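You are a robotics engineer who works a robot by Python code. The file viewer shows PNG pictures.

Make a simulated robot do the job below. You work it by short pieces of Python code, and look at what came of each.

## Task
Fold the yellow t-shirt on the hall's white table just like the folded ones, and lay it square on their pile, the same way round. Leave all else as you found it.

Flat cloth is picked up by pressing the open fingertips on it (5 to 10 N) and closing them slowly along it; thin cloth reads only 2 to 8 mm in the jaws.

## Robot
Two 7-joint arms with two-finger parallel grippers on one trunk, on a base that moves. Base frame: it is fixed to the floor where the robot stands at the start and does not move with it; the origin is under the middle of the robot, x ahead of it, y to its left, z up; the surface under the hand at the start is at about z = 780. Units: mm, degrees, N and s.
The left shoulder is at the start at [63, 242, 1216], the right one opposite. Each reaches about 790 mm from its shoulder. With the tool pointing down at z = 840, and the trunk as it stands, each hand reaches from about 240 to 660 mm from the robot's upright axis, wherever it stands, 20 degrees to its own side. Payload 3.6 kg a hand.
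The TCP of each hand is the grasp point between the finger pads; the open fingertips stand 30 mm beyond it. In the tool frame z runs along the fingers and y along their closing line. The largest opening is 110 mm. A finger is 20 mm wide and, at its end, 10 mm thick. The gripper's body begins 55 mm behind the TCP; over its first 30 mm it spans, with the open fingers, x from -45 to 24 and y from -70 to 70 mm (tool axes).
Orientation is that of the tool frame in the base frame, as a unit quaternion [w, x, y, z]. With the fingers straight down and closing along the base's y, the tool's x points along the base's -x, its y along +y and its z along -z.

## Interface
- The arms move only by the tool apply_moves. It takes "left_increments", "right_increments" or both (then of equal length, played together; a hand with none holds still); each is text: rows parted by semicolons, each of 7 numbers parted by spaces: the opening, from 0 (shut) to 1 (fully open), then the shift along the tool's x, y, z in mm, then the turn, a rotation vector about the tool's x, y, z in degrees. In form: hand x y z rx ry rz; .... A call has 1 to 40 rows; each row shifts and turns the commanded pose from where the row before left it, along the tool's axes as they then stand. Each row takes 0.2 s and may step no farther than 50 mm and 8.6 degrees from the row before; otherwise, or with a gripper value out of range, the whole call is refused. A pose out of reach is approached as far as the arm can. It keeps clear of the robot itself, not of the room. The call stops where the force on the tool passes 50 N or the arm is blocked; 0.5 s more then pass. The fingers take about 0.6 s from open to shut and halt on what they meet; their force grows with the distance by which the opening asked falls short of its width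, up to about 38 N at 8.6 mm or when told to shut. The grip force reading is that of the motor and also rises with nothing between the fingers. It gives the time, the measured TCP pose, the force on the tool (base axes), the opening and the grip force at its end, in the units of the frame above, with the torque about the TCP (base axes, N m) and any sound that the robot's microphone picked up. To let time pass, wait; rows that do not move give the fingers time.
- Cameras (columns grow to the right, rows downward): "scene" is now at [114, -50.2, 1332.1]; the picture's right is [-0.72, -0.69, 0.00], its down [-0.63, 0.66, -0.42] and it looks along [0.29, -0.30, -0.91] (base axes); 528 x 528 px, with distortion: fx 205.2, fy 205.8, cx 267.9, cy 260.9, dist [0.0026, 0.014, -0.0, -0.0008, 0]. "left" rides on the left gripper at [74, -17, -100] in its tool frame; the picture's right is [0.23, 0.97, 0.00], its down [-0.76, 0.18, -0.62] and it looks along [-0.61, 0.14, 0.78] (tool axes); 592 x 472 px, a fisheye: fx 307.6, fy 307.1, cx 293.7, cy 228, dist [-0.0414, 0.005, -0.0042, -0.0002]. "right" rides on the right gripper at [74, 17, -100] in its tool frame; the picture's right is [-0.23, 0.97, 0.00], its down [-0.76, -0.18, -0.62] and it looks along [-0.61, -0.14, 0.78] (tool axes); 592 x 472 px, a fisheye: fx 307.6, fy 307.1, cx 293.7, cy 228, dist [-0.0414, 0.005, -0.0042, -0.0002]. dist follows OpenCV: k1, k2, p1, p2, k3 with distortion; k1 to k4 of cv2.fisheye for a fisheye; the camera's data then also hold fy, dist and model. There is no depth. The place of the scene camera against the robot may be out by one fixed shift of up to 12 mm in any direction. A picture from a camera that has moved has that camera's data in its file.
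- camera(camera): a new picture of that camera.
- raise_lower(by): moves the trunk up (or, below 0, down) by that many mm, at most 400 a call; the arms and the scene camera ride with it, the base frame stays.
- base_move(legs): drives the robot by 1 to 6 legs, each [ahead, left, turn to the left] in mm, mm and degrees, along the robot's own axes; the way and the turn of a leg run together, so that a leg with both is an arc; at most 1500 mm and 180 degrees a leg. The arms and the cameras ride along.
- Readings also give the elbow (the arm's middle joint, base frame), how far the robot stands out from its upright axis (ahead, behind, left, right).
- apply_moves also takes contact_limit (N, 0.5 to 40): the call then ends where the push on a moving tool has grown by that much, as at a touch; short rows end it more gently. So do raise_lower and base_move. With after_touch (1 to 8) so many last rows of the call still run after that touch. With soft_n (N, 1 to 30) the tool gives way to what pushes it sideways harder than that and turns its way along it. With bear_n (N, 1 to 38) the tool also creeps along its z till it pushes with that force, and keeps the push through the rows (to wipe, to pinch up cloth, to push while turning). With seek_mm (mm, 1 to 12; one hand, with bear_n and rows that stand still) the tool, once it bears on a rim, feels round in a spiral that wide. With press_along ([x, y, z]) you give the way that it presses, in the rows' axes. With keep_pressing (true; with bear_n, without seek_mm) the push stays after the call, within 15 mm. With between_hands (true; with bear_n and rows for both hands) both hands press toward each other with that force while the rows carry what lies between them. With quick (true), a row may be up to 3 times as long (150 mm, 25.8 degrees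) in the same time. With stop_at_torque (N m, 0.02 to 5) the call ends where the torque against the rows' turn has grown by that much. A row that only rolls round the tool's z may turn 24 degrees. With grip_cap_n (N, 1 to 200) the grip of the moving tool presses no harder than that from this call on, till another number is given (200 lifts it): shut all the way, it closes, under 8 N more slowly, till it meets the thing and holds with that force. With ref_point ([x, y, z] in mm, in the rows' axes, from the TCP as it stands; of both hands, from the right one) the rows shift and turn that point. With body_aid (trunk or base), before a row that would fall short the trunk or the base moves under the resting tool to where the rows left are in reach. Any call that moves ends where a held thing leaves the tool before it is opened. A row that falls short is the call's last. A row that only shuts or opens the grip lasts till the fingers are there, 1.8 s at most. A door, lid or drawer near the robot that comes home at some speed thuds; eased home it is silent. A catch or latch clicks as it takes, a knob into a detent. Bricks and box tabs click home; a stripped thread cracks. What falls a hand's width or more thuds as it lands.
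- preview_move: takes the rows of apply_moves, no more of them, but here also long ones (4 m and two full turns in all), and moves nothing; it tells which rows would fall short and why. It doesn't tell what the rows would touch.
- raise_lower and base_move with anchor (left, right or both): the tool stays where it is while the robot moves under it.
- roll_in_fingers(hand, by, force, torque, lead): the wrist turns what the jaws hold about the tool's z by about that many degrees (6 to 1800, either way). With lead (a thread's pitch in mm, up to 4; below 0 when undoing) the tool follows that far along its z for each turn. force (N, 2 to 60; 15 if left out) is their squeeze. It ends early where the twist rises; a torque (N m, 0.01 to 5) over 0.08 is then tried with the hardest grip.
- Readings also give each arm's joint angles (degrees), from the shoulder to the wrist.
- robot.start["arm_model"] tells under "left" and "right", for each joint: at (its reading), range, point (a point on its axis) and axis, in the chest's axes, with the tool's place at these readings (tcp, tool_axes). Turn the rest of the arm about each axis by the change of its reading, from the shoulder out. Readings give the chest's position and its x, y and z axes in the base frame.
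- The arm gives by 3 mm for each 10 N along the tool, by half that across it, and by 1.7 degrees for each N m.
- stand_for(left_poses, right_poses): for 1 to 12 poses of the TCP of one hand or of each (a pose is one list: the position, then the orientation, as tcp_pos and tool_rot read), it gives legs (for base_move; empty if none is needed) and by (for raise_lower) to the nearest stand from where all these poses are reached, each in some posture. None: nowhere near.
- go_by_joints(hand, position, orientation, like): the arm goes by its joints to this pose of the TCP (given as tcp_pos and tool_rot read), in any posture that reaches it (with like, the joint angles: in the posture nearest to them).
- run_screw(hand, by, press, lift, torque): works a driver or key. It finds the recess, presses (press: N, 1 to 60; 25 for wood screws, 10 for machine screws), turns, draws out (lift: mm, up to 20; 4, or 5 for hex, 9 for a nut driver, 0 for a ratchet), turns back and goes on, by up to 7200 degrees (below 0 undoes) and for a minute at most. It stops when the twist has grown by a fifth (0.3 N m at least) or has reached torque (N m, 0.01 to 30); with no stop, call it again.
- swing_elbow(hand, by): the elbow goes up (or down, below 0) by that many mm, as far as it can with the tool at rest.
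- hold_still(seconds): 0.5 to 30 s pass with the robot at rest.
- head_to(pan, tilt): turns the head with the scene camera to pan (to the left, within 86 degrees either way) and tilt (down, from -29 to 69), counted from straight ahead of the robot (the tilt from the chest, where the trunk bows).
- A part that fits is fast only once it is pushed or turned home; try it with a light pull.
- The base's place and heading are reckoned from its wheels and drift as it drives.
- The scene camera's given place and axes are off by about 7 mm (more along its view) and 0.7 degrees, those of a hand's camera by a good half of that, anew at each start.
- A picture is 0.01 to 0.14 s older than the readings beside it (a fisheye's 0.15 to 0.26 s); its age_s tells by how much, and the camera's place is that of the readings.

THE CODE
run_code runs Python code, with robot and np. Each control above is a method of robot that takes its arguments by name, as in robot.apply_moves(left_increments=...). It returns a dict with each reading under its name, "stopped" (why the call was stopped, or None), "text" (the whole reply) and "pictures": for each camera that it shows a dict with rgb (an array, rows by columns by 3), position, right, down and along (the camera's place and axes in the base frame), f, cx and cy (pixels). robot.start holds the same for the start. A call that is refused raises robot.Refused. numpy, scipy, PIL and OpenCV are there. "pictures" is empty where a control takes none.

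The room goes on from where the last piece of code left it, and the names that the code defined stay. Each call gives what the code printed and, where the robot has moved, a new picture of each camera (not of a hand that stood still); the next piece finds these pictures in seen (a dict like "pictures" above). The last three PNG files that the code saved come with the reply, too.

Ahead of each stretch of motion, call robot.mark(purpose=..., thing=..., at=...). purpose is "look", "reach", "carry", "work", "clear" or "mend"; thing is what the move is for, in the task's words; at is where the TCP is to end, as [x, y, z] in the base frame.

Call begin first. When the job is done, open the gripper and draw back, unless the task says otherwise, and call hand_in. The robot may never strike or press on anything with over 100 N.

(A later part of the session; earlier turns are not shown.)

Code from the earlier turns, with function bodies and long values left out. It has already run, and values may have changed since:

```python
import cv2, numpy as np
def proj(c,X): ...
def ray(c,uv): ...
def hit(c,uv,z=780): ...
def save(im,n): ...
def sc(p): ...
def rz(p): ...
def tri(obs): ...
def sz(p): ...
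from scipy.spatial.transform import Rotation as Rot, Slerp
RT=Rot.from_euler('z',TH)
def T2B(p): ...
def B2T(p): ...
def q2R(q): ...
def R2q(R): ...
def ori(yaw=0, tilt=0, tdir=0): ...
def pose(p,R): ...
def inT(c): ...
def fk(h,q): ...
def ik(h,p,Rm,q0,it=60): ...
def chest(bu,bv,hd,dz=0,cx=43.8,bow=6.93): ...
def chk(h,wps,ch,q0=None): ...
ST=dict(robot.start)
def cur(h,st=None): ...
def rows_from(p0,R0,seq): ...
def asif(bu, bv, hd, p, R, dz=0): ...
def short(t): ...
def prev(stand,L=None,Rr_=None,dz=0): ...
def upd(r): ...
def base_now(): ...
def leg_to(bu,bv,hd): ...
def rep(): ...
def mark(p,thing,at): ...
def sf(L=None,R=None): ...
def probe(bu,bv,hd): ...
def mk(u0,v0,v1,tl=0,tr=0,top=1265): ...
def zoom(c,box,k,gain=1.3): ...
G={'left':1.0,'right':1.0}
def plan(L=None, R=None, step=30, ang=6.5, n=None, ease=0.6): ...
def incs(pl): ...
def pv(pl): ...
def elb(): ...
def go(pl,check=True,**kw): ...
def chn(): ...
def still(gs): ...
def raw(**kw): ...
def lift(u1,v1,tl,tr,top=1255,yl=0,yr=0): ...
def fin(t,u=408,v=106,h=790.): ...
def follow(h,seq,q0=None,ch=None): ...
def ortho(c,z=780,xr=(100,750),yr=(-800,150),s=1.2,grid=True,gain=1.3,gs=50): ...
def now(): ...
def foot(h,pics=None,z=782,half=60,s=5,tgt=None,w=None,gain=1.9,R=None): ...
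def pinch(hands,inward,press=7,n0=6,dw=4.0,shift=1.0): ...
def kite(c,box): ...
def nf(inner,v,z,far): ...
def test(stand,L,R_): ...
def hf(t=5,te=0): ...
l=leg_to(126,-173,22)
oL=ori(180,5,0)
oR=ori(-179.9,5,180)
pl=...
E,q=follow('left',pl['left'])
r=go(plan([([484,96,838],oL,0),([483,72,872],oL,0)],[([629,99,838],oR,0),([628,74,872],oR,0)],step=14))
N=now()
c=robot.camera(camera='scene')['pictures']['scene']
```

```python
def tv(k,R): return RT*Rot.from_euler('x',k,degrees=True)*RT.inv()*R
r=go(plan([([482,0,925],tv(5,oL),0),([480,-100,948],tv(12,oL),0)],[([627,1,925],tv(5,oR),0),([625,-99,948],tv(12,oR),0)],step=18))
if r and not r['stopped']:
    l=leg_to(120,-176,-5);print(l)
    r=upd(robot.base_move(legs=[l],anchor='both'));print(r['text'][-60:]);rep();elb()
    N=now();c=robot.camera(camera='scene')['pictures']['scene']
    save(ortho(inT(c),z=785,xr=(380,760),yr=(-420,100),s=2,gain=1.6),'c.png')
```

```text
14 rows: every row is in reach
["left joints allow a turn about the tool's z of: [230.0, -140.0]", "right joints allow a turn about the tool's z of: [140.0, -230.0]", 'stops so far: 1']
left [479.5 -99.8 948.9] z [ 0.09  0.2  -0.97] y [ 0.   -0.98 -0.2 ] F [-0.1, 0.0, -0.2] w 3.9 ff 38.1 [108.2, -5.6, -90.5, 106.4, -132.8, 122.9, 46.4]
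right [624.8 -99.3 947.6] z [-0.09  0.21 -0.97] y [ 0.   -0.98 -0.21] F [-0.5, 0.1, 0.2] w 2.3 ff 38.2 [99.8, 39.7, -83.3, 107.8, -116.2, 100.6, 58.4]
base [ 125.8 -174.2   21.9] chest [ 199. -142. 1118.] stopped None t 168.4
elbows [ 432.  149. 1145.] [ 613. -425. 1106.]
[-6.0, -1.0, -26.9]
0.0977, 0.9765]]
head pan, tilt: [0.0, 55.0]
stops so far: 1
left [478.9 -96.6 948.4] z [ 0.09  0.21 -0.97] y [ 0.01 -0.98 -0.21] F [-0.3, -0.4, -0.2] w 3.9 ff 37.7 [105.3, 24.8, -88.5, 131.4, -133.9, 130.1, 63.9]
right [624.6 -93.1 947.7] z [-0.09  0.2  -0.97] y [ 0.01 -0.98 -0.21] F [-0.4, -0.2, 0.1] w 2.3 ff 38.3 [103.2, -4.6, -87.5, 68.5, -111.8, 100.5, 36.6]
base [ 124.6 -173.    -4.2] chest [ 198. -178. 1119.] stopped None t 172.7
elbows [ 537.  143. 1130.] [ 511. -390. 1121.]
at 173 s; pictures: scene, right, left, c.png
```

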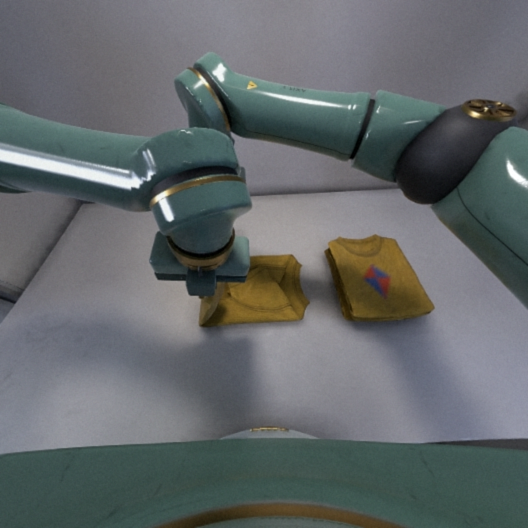

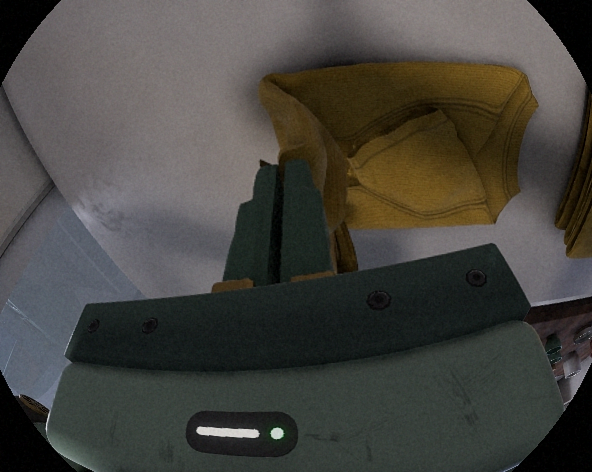

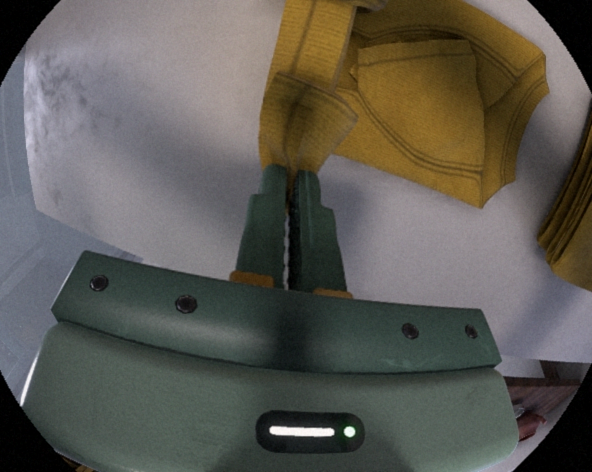

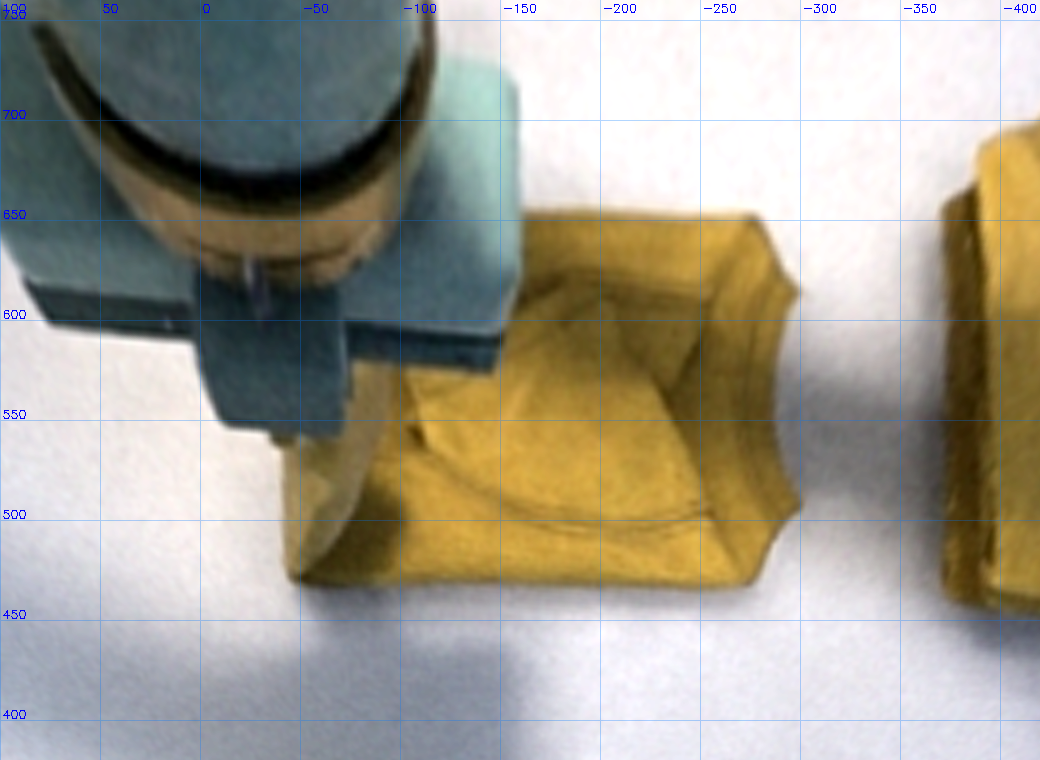

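```python
def tip(p,R): return np.array(p,float)-30*RT.inv().apply(R.apply([0,0,1]))
def down(k,vt):
    W_=[]
    for o,u in((oL,481.5),(oR,622)):
        W_.append([(tip([u,v,z],tv(kk,o)),tv(kk,o),0) for v,z,kk in((-160,900,12+(k-12)*.45),(-205,850,12+(k-12)*.85),(vt,806,k))])
    return plan(*W_,step=16)
for k in(32,26,20,12):
    pl=down(k,-224)
    if pv(pl): print(k);KT=k;r=go(pl,check=False);break
N=now();c=robot.camera(camera='scene')['pictures']['scene']
save(ortho(inT(c),z=790,xr=(380,760),yr=(-420,20),s=2.4,gain=1.6),'c.png')
save(np.hstack([ortho(inT(N['left']),z=792,xr=(420,700),yr=(-330,-30),s=2.1,gain=1.9,gs=20),ortho(inT(N['right']),z=792,xr=(420,700),yr=(-330,-30),s=2.1,gain=2.2,gs=20)]),'b.png')
```

```text
16 rows: every row is in reach
32
["left joints allow a turn about the tool's z of: [240.0, -130.0]", "right joints allow a turn about the tool's z of: [170.0, -200.0]", 'stops so far: 1']
left [ 478.2 -239.5  831.7] z [ 0.09  0.53 -0.85] y [-0.   -0.85 -0.53] F [0.3, -0.3, 0.2] w 3.9 ff 38.4 [98.6, -15.7, -109.5, 86.9, -134.9, 129.7, 59.4]
right [ 624.7 -240.2  831.4] z [-0.09  0.53 -0.85] y [-0.   -0.85 -0.53] F [-0.4, -0.3, 0.5] w 2.3 ff 38.0 [79.8, 28.4, -80.2, 90.2, -108.0, 77.8, 27.4]
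base [ 124.6 -173.    -4.2] chest [ 198. -179. 1119.] stopped None t 176.3
elbows [ 517.  -71. 1086.] [ 457. -564. 1009.]
at 176 s; pictures: scene, right, left, c.png, b.png
```

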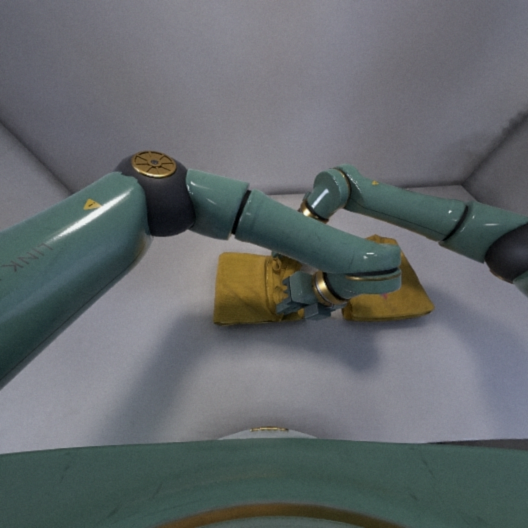

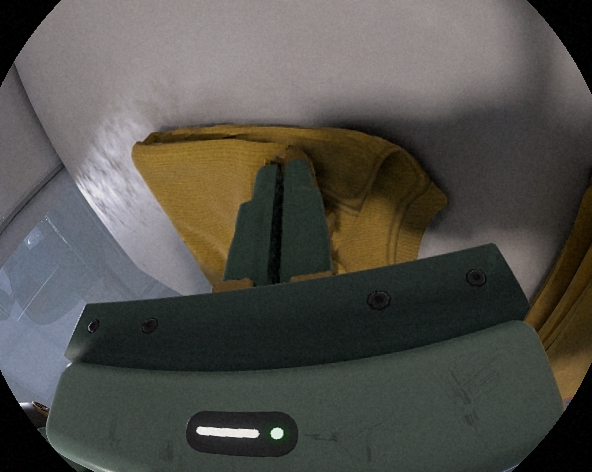

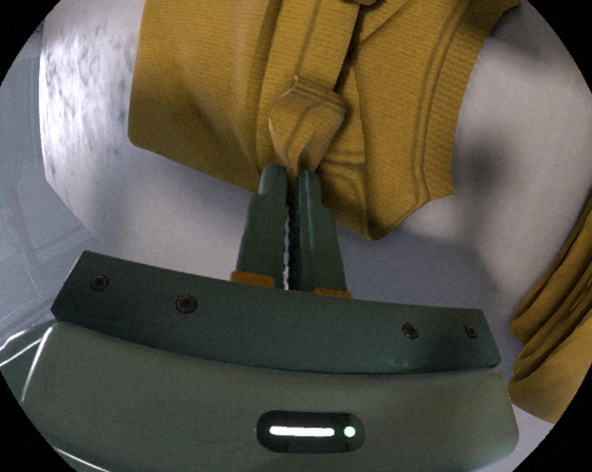

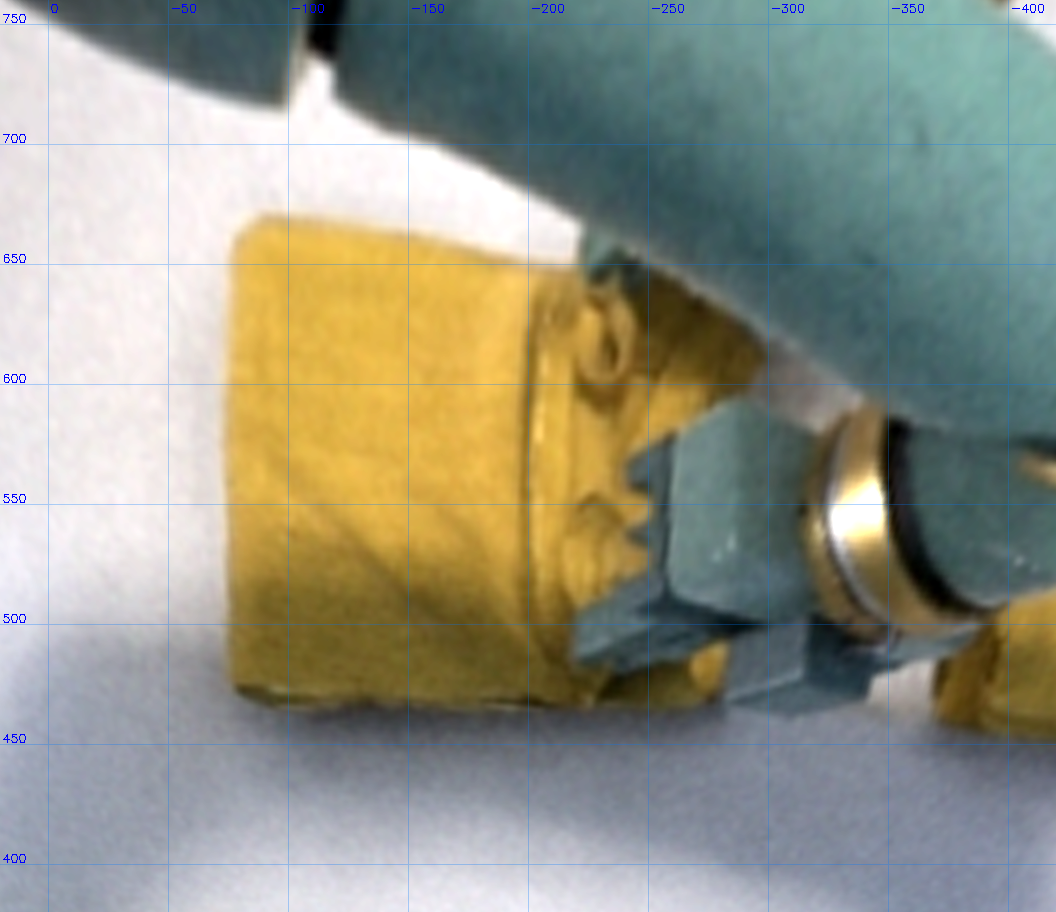

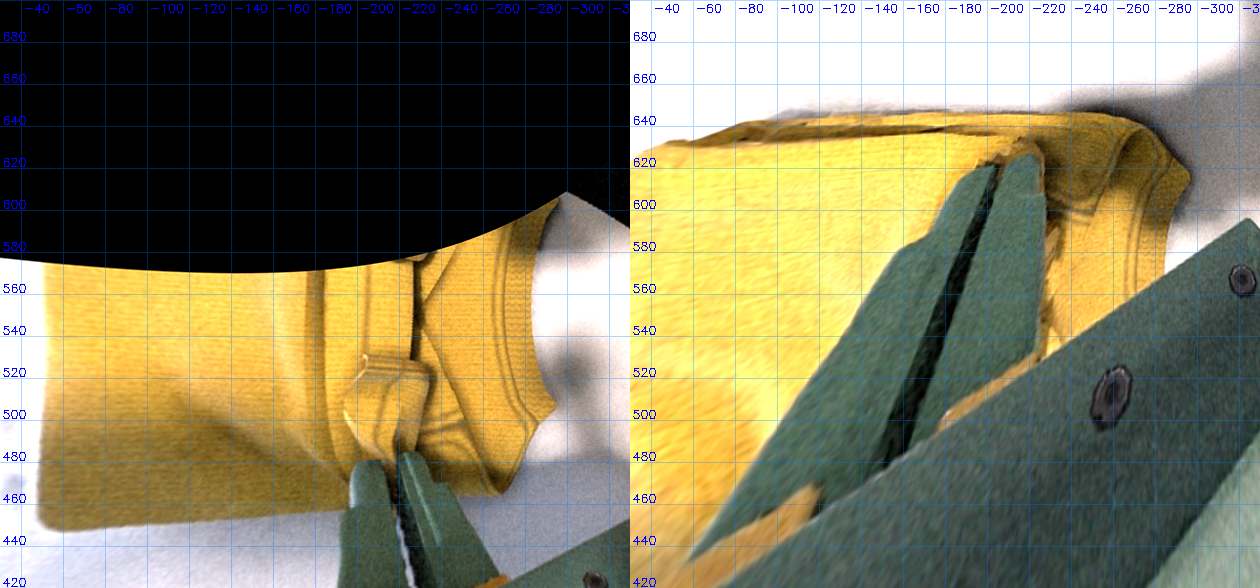

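```python
mark('clear','hem of the yellow t-shirt',[620,-200,870])
pL,RL=cur('left');pR,RR=cur('right')
oL2=ori(180,9,0);oR2=ori(-179.9,9,180)
up=np.array([0,3,4.])
pl={'left':[(.12,pL+up*.6,RL),(.25,pL+up*1.4,RL),(.25,pL+up*1.6,RL)],'right':[(.12,pR+up*.6,RR),(.25,pR+up*1.4,RR),(.25,pR+up*1.6,RR)]}
r=go(pl)
W_=[]
for o,o2,u0,u in((oL,oL2,481.5,489),(oR,oR2,622,615)):
    W_.append([(tip([u0,-228,838],tv(28,o)),tv(28,o),.25),(tip([(u+u0)/2,-195,846],tv(12,o2)),tv(12,o2),.15),(tip([u,-166,826],o2),o2,.11)])
r=go(plan(*W_,step=16))
N=now();c=robot.camera(camera='scene')['pictures']['scene']
save(ortho(inT(c),z=795,xr=(380,760),yr=(-420,20),s=2.4,gain=1.6),'c.png')
save(np.hstack([ortho(inT(N['left']),z=797,xr=(420,700),yr=(-330,-30),s=2.1,gain=1.9,gs=20),ortho(inT(N['right']),z=797,xr=(420,700),yr=(-330,-30),s=2.1,gain=2.2,gs=20)]),'b.png')
```

```text
3 rows: every row is in reach
["left joints allow a turn about the tool's z of: [240.0, -130.0]", "right joints allow a turn about the tool's z of: [170.0, -200.0]", 'stops so far: 1']
left [ 478.7 -235.   837.7] z [ 0.09  0.52 -0.85] y [-0.   -0.85 -0.53] F [-0.5, -0.3, -0.3] w 28.1 ff 0.1 [99.5, -14.7, -109.0, 88.5, -134.6, 130.1, 59.6]
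right [ 624.6 -235.1  838.1] z [-0.09  0.53 -0.84] y [-0.   -0.85 -0.53] F [-0.1, -0.1, -0.1] w 27.3 ff 0.1 [80.5, 27.9, -80.1, 90.4, -108.0, 78.3, 28.1]
base [ 124.6 -173.    -4.2] chest [ 198. -179. 1119.] stopped None t 177.2
elbows [ 520.  -66. 1091.] [ 460. -561. 1012.]
9 rows: every row is in reach
["left joints allow a turn about the tool's z of: [280.0, -110.0]", "right joints allow a turn about the tool's z of: [160.0, -210.0]", 'stops so far: 1']
left [ 484.2 -165.8  856.4] z [ 0.16  0.   -0.99] y [-0.   -1.   -0.01] F [-0.2, 0.1, 0.0] w 13.7 ff 0.0 [91.6, 18.3, -95.1, 126.4, -149.2, 113.9, 74.9]
right [ 619.6 -165.4  855.4] z [-0.15 -0.   -0.99] y [ 0. -1.  0.] F [0.0, 0.1, 0.1] w 11.3 ff 0.1 [98.1, 0.3, -97.5, 71.6, -115.7, 102.7, 34.5]
base [ 124.6 -173.    -4.2] chest [ 199. -178. 1119.] stopped None t 179.8
elbows [ 539.  109. 1055.] [ 511. -417. 1087.]
at 180 s; pictures: scene, right, left, c.png, b.png
```

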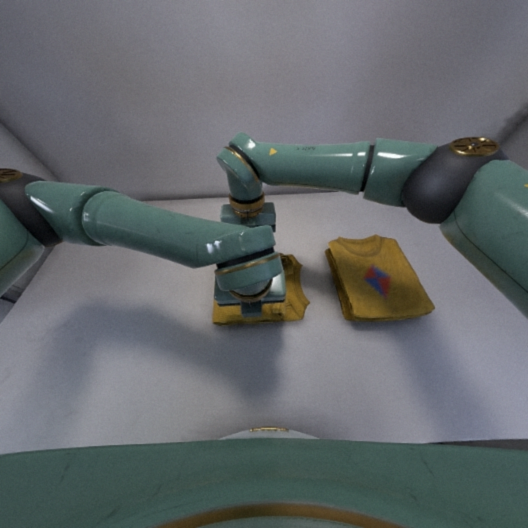

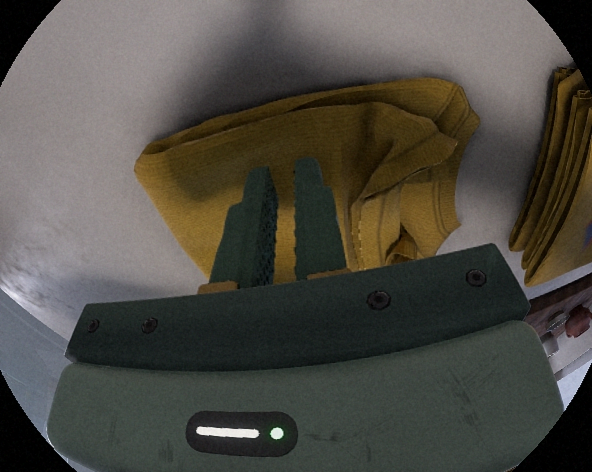

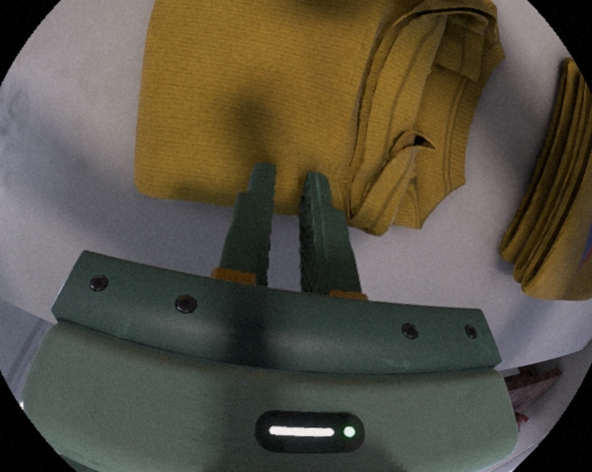

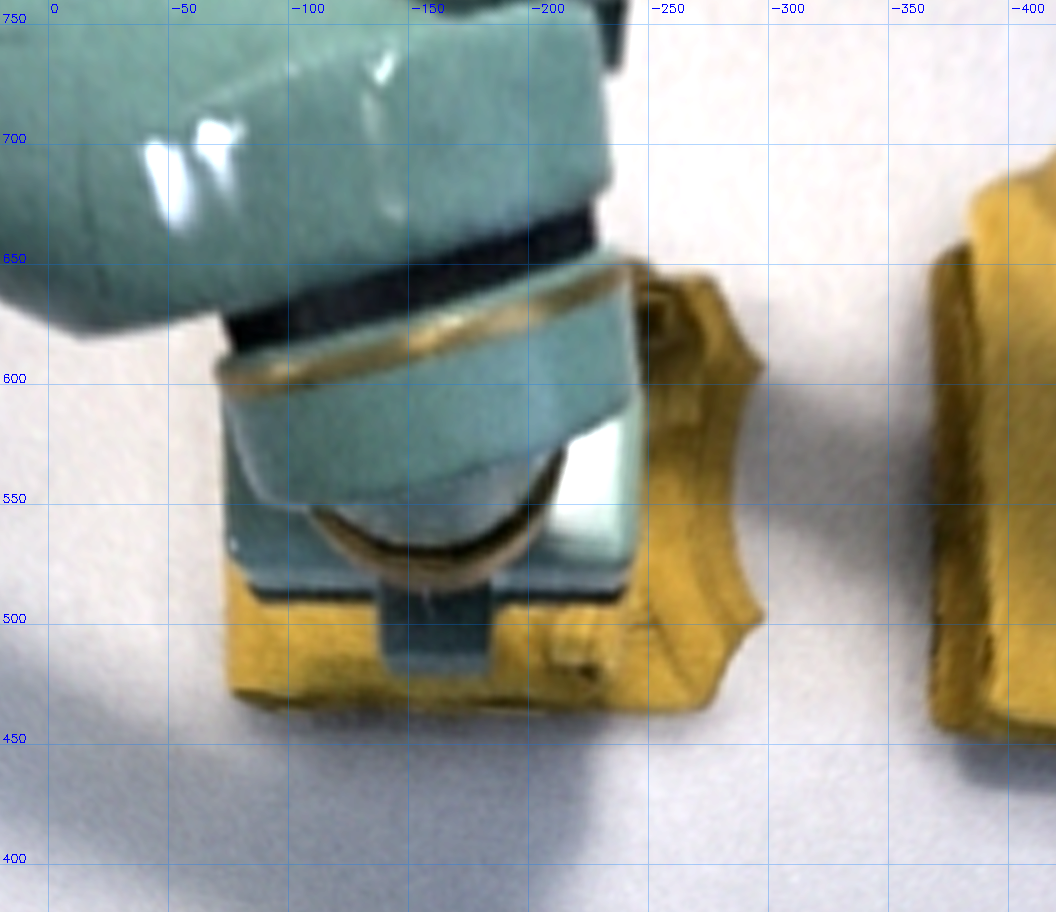

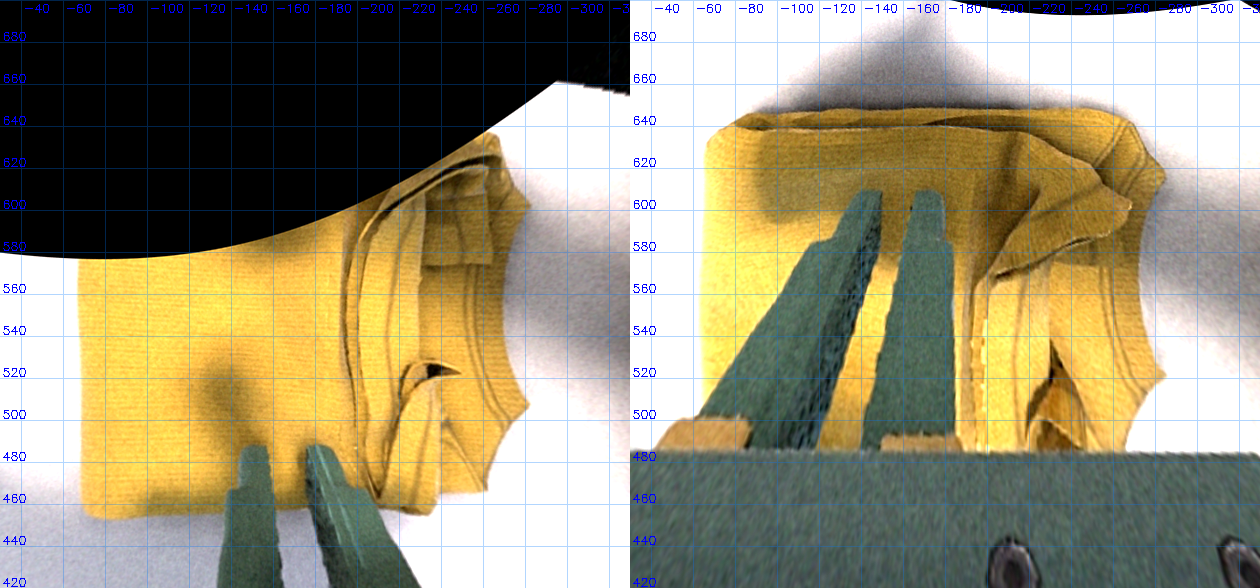

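```python
mark('work','smooth the hem of the yellow t-shirt',[614,-212,822])
a=tv(-1.5,oL2);b=tv(-1.5,oR2)
r=go(plan([(tip([491,-168,799],a),a,.11)],[(tip([612,-168,799],b),b,.11)],step=10))
r=raw(left_increments=still([.11]*7),right_increments=still([.11]*7),bear_n=4)
print(B2T(ST['left_torque']),B2T(ST['right_torque']))
ws=np.linspace(12.1,108,13)
rows='; '.join('%.3f 0 %.2f 0 0 0 0'%(ws[i+1]/110,(ws[i+1]-ws[i])/2) for i in range(12));G.update(left=108/110,right=108/110)
r=raw(left_increments=rows,right_increments=rows,bear_n=4)
print(B2T(ST['left_torque']),B2T(ST['right_torque']))
N=now();c=robot.camera(camera='scene')['pictures']['scene']
save(np.hstack([ortho(inT(N['left']),z=793,xr=(420,700),yr=(-330,-30),s=2.1,gain=1.9,gs=20),ortho(inT(N['right']),z=793,xr=(420,700),yr=(-330,-30),s=2.1,gain=2.2,gs=20)]),'b.png')
```

```text
4 rows: every row is in reach
["left joints allow a turn about the tool's z of: [300.0, -100.0]", "right joints allow a turn about the tool's z of: [150.0, -210.0]", 'stops so far: 1']
left [ 486.8 -167.4  828.7] z [ 0.16 -0.03 -0.99] y [ 0.   -1.    0.03] F [-0.1, 0.2, -0.2] w 11.7 ff 0.0 [90.6, 19.1, -99.7, 124.9, -149.3, 105.8, 79.0]
right [ 616.4 -167.3  828.4] z [-0.16 -0.02 -0.99] y [-0.   -1.    0.02] F [0.0, -0.2, 0.2] w 11.3 ff 0.1 [95.4, -0.2, -99.0, 70.5, -116.9, 100.7, 35.2]
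base [ 124.6 -173.    -4.2] chest [ 198. -178. 1119.] stopped None t 181.2
elbows [ 537.  114. 1048.] [ 510. -413. 1072.]
['stops so far: 1']
left [ 487.5 -167.1  822.3] z [ 0.16 -0.03 -0.99] y [ 0.   -1.    0.03] F [-0.2, 0.5, 1.1] w 11.7 ff 0.0 [89.9, 19.2, -100.3, 124.3, -150.0, 105.2, 78.9]
right [ 614.8 -167.8  820.5] z [-0.16 -0.01 -0.99] y [-0.   -1.    0.02] F [0.2, 0.0, 1.7] w 11.3 ff 0.1 [94.5, -0.2, -99.3, 70.5, -117.3, 99.9, 35.6]
base [ 124.6 -173.    -4.2] chest [ 198. -178. 1119.] stopped None t 183.1
[-0.03690152 -0.01543624 -0.01      ] [ 0.03002794 -0.01995802  0.01      ]
['stops so far: 1']
left [ 487.9 -215.1  819.3] z [ 0.16 -0.02 -0.99] y [ 0.01 -1.    0.02] F [0.6, 0.9, 2.5] w 107.6 ff 0.0 [89.4, 9.8, -99.6, 115.8, -149.2, 106.3, 79.2]
right [ 614.2 -214.5  818.4] z [-0.15 -0.02 -0.99] y [ 0.   -1.    0.02] F [0.3, 1.2, 3.4] w 108.0 ff 0.5 [95.1, 8.1, -100.0, 78.3, -117.5, 98.8, 35.5]
base [ 124.6 -173.    -4.2] chest [ 198. -178. 1119.] stopped None t 186.2
[0.14995789 0.03020976 0.        ] [ 0.17847858 -0.01205808  0.02      ]
at 186 s; pictures: scene, right, left, b.png
```

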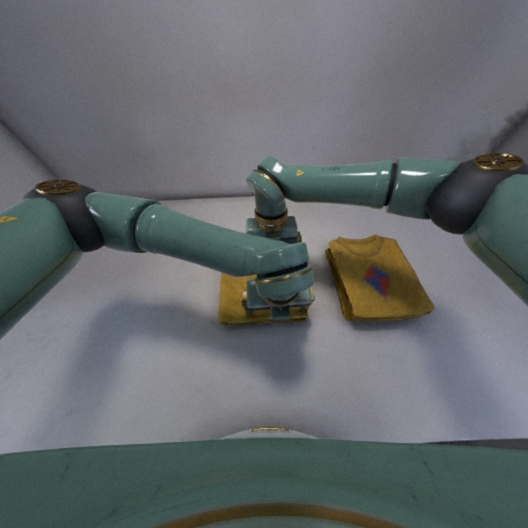

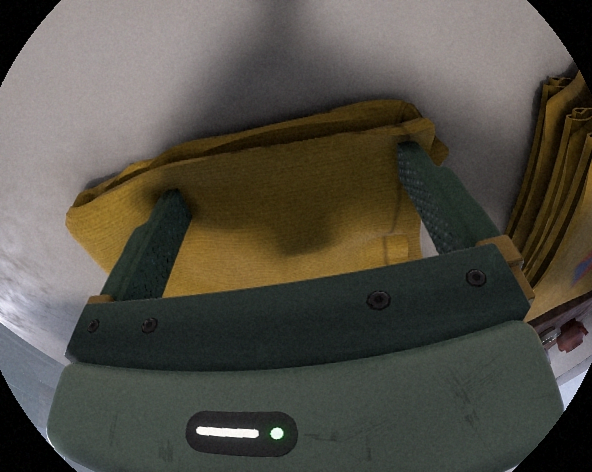

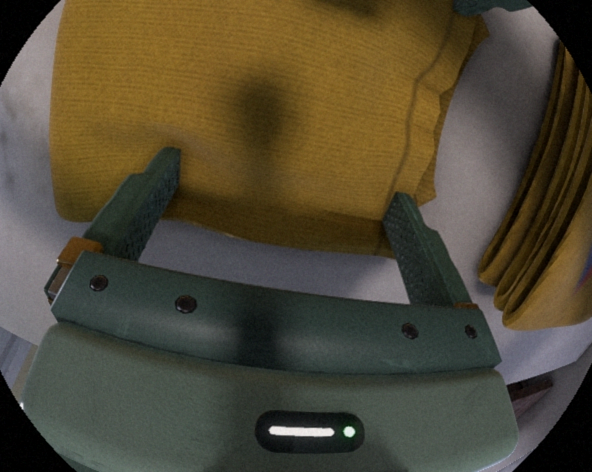

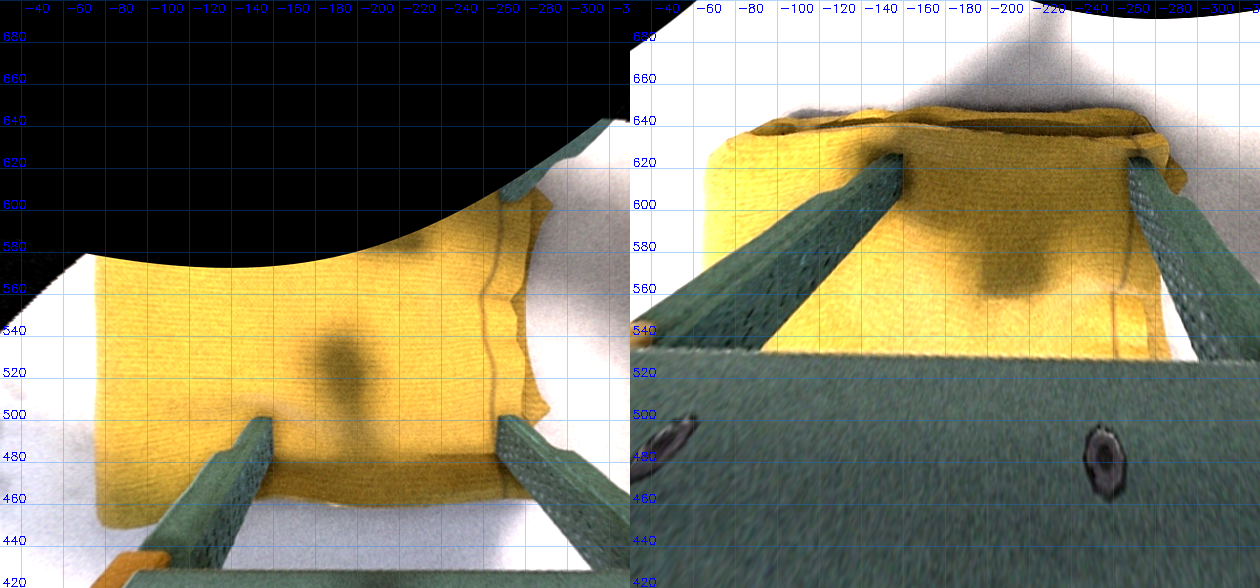

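```python
g=G['left'];d=np.diff(np.r_[0,40*(lambda t:3*t*t-2*t**3)(np.arange(1,6)/5)])
rows='; '.join('%.3f 0 %.2f 0 0 0 0'%(g,x) for x in d)
mark('carry','folded yellow t-shirt',[614,-255,819])
r=raw(left_increments=rows,right_increments=rows,bear_n=3.5)
mark('reach','fold of the yellow t-shirt',[625,-135,815])
pL,RL=cur('left');pR,RR=cur('right')
a=tv(-22,oL);b=tv(-22,oR)
pl=plan([(pL+[-3,0,24],RL,g),(tip([486,-200,835],tv(-12,oL)),tv(-12,oL),.75),(tip([484,-142,826],a),a,.55)],[(pR+[3,0,24],RR,g),(tip([620,-200,835],tv(-12,oR)),tv(-12,oR),.75),(tip([624,-142,826],b),b,.55)],step=18)
r=go(pl)
N=now();c=robot.camera(camera='scene')['pictures']['scene'];P13=dict(N,scene=c)
save(ortho(inT(c),z=793,xr=(380,760),yr=(-440,0),s=2.4,gain=1.6),'c.png')
save(np.hstack([ortho(inT(N['left']),z=795,xr=(420,700),yr=(-370,-70),s=2.1,gain=1.9,gs=20),ortho(inT(N['right']),z=795,xr=(420,700),yr=(-370,-70),s=2.1,gain=2.2,gs=20)]),'b.png')
```

```text
['stops so far: 1']
left [ 488.1 -255.7  819.1] z [ 0.16 -0.02 -0.99] y [ 0.01 -1.    0.02] F [0.7, 1.1, 2.8] w 107.6 ff 0.5 [89.0, 2.6, -98.9, 108.1, -148.3, 106.5, 78.5]
right [ 614.4 -255.3  818.4] z [-0.15 -0.02 -0.99] y [ 0.   -1.    0.02] F [0.3, 1.0, 3.3] w 108.0 ff 0.1 [95.7, 14.7, -100.6, 83.3, -117.5, 98.2, 34.1]
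base [ 124.6 -173.    -4.2] chest [ 198. -178. 1119.] stopped None t 187.6
11 rows: every row is in reach
["left joints allow a turn about the tool's z of: [310.0, -120.0]", "right joints allow a turn about the tool's z of: [160.0, -190.0]", 'stops so far: 1']
left [ 482.4 -130.2  852.4] z [ 0.09 -0.38 -0.92] y [-0.   -0.92  0.38] F [0.4, 0.1, -0.1] w 60.5 ff 0.1 [78.3, 42.1, -85.9, 137.2, -144.8, 87.0, 74.2]
right [ 626.1 -130.7  852.1] z [-0.09 -0.38 -0.92] y [ 0.   -0.92  0.38] F [0.0, 0.1, 0.0] w 60.1 ff 0.0 [99.7, -23.5, -109.3, 43.3, -125.7, 121.2, 21.2]
base [ 124.6 -173.    -4.2] chest [ 198. -178. 1119.] stopped None t 190.2
elbows [ 478.  231. 1014.] [ 484. -292. 1093.]
at 190 s; pictures: scene, right, left, c.png, b.png
```

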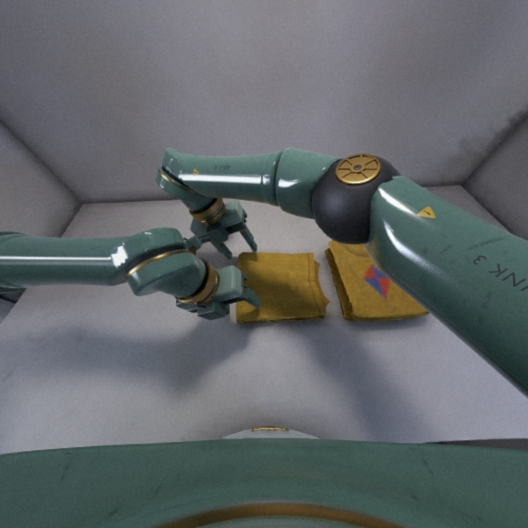

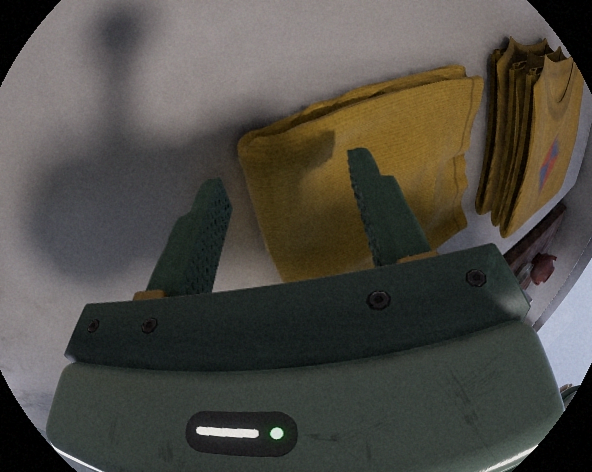

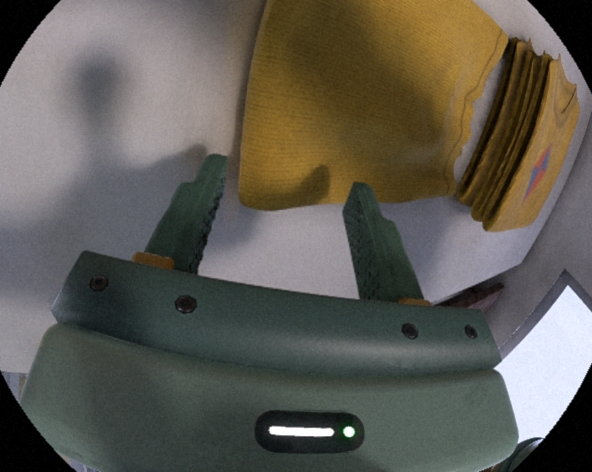

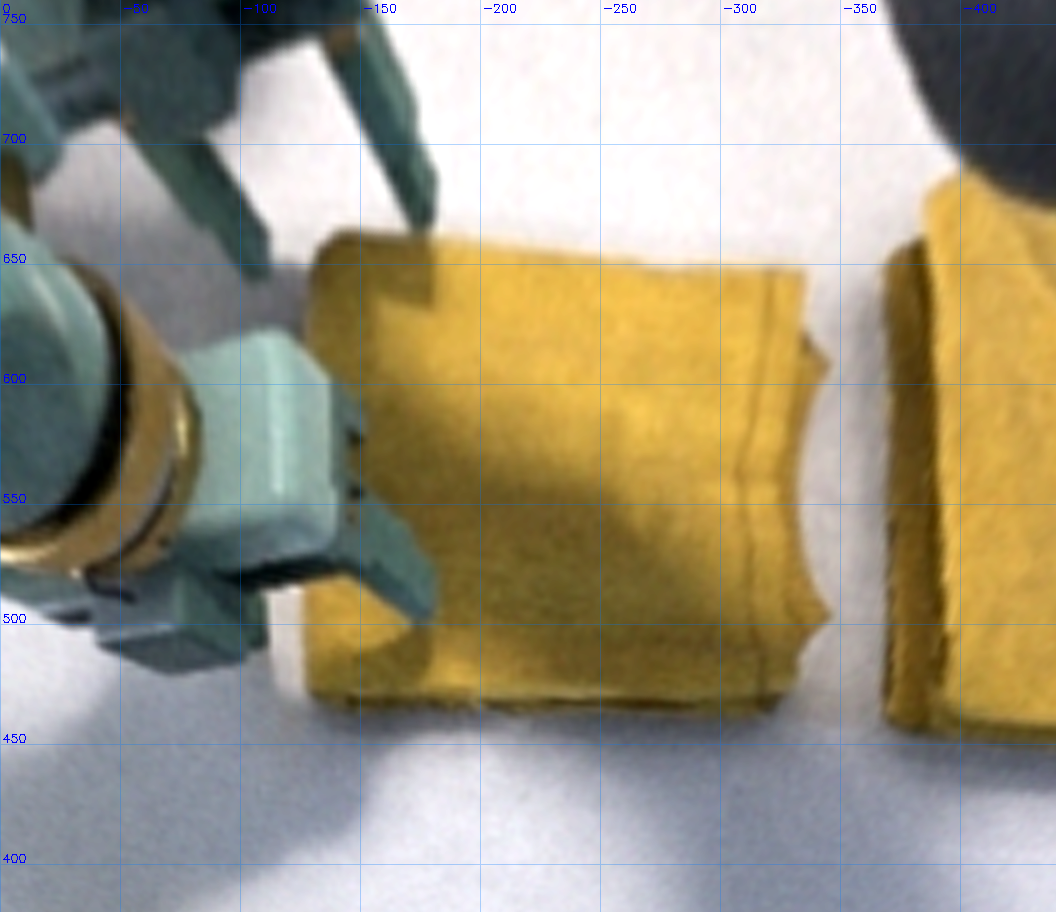

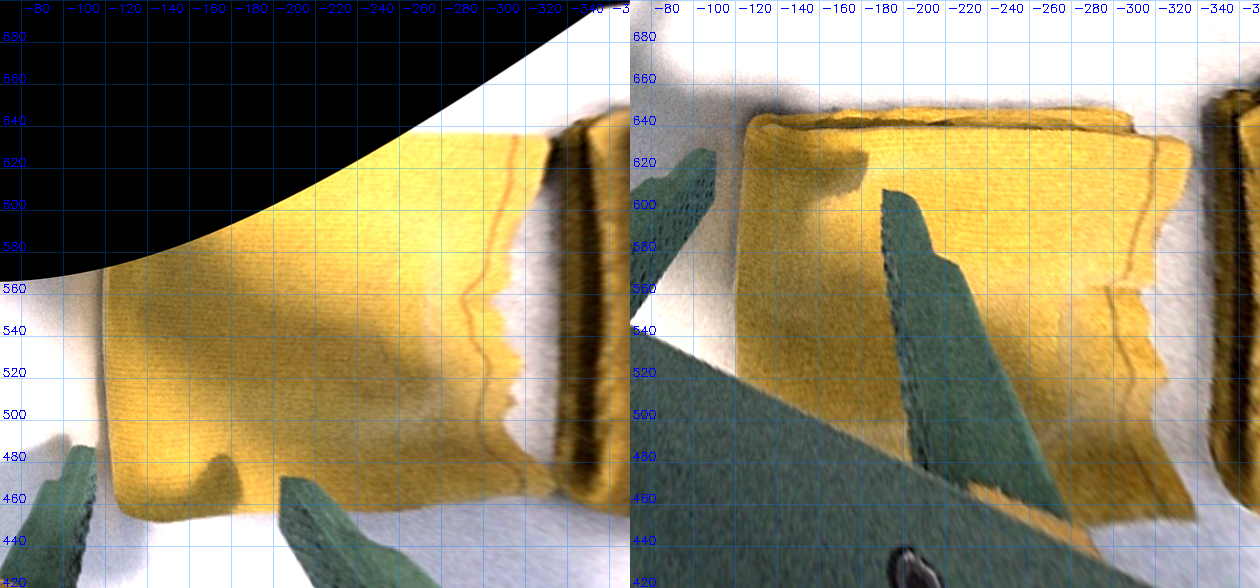

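```python
a=tv(-14,oL);b=tv(-14,oR)
def gp(u,R_,z,w=56,vin=-116):
    yT=RT.inv().apply(R_.apply([0,1,0]));c_=np.array([u,vin,z])+yT*w/2
    return tip(c_,R_)
pl=plan([(gp(484,a,790),a,56/110),(gp(484,a,783),a,56/110),(gp(484,a,783,8),a,0)],[(gp(625,b,790),b,56/110),(gp(625,b,783),b,56/110),(gp(625,b,783,8),b,0)],step=10)
if pv(pl):
    r=go(plan([(gp(484,a,790),a,56/110)],[(gp(625,b,790),b,56/110)],step=10))
    r=raw(left_increments=still([56/110]*8),right_increments=still([56/110]*8),bear_n=5)
    print(B2T(ST['left_torque']),B2T(ST['right_torque']))
```

```text
8 rows: every row is in reach
4 rows: every row is in reach
["left joints allow a turn about the tool's z of: [310.0, -110.0]", "right joints allow a turn about the tool's z of: [150.0, -200.0]", 'stops so far: 1']
left [ 481.3 -136.2  825.3] z [ 0.09 -0.24 -0.97] y [-0.   -0.97  0.25] F [0.5, 0.5, 0.2] w 57.3 ff 0.0 [80.5, 35.0, -92.0, 132.9, -149.5, 94.4, 74.7]
right [ 628.  -135.2  826. ] z [-0.09 -0.24 -0.97] y [ 0.   -0.97  0.24] F [0.1, 0.1, 0.2] w 57.3 ff 0.1 [95.7, -15.7, -103.4, 52.4, -125.9, 111.8, 28.6]
base [ 124.6 -173.    -4.2] chest [ 198. -178. 1119.] stopped None t 191.4
elbows [ 498.  197. 1013.] [ 497. -331. 1075.]
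['stops so far: 1']
left [ 481.6 -137.7  816.8] z [ 0.09 -0.24 -0.97] y [-0.   -0.97  0.24] F [1.3, 2.1, 6.3] w 57.7 ff 0.7 [79.7, 34.4, -92.8, 131.7, -150.4, 93.9, 74.7]
right [ 627.1 -137.7  816.9] z [-0.08 -0.23 -0.97] y [ 0.   -0.97  0.24] F [2.0, 0.9, 7.2] w 56.9 ff 0.0 [94.6, -15.1, -103.5, 52.9, -126.3, 110.5, 29.6]
base [ 124.6 -173.    -4.2] chest [ 198. -178. 1120.] stopped None t 193.3
[ 0.18836668  0.06795583 -0.04      ] [ 0.26404063 -0.13886161 -0.01      ]
at 193 s; pictures: scene, right, left
```

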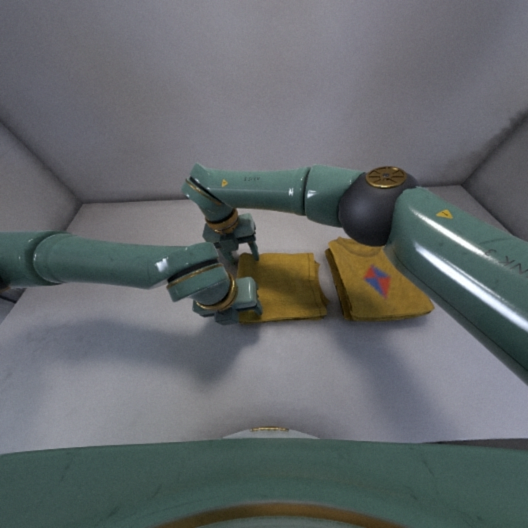

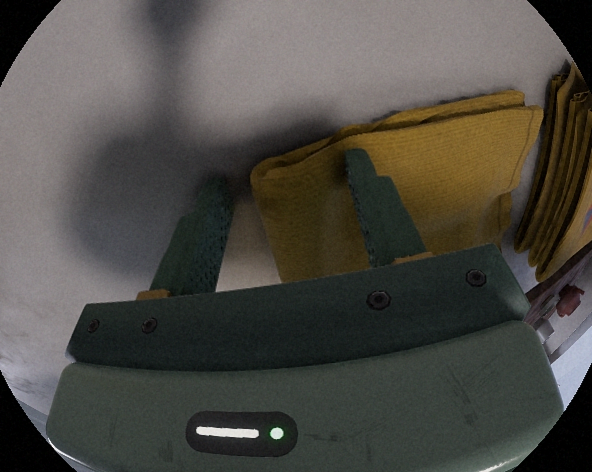

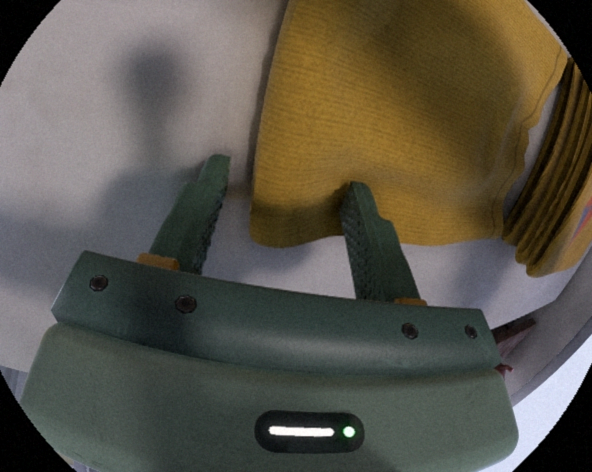

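```python
mark('work','grip the fold of the yellow t-shirt',[627,-118,812])
r=pinch(['left','right'],{'left':[0,1,0],'right':[0,1,0]},press=5,n0=1,dw=4.5,shift=.8)
N=now();c=robot.camera(camera='scene')['pictures']['scene']
save(np.hstack([zoom(N['left'],(170,0,470,270),2.2,2.0),zoom(N['right'],(170,60,470,330),2.2,2.4)]),'a.png');save(zoom(c,(190,210,350,340),6,1.7),'b.png')
```

```text
['stops so far: 1']
left [ 481.8 -118.6  814.7] z [ 0.09 -0.25 -0.96] y [-0.01 -0.97  0.25] F [-0.1, -1.5, 7.5] w 8.6 ff 17.0 [78.6, 39.2, -92.4, 133.8, -150.2, 91.5, 73.2]
right [ 626.6 -118.3  814.4] z [-0.09 -0.24 -0.97] y [ 0.01 -0.97  0.24] F [-1.0, -1.4, 7.0] w 8.6 ff 22.9 [93.8, -20.7, -104.6, 44.7, -125.6, 111.0, 26.2]
base [ 124.6 -173.    -4.2] chest [ 197. -179. 1119.] stopped None t 196.8
at 197 s; pictures: scene, right, left, a.png, b.png
```

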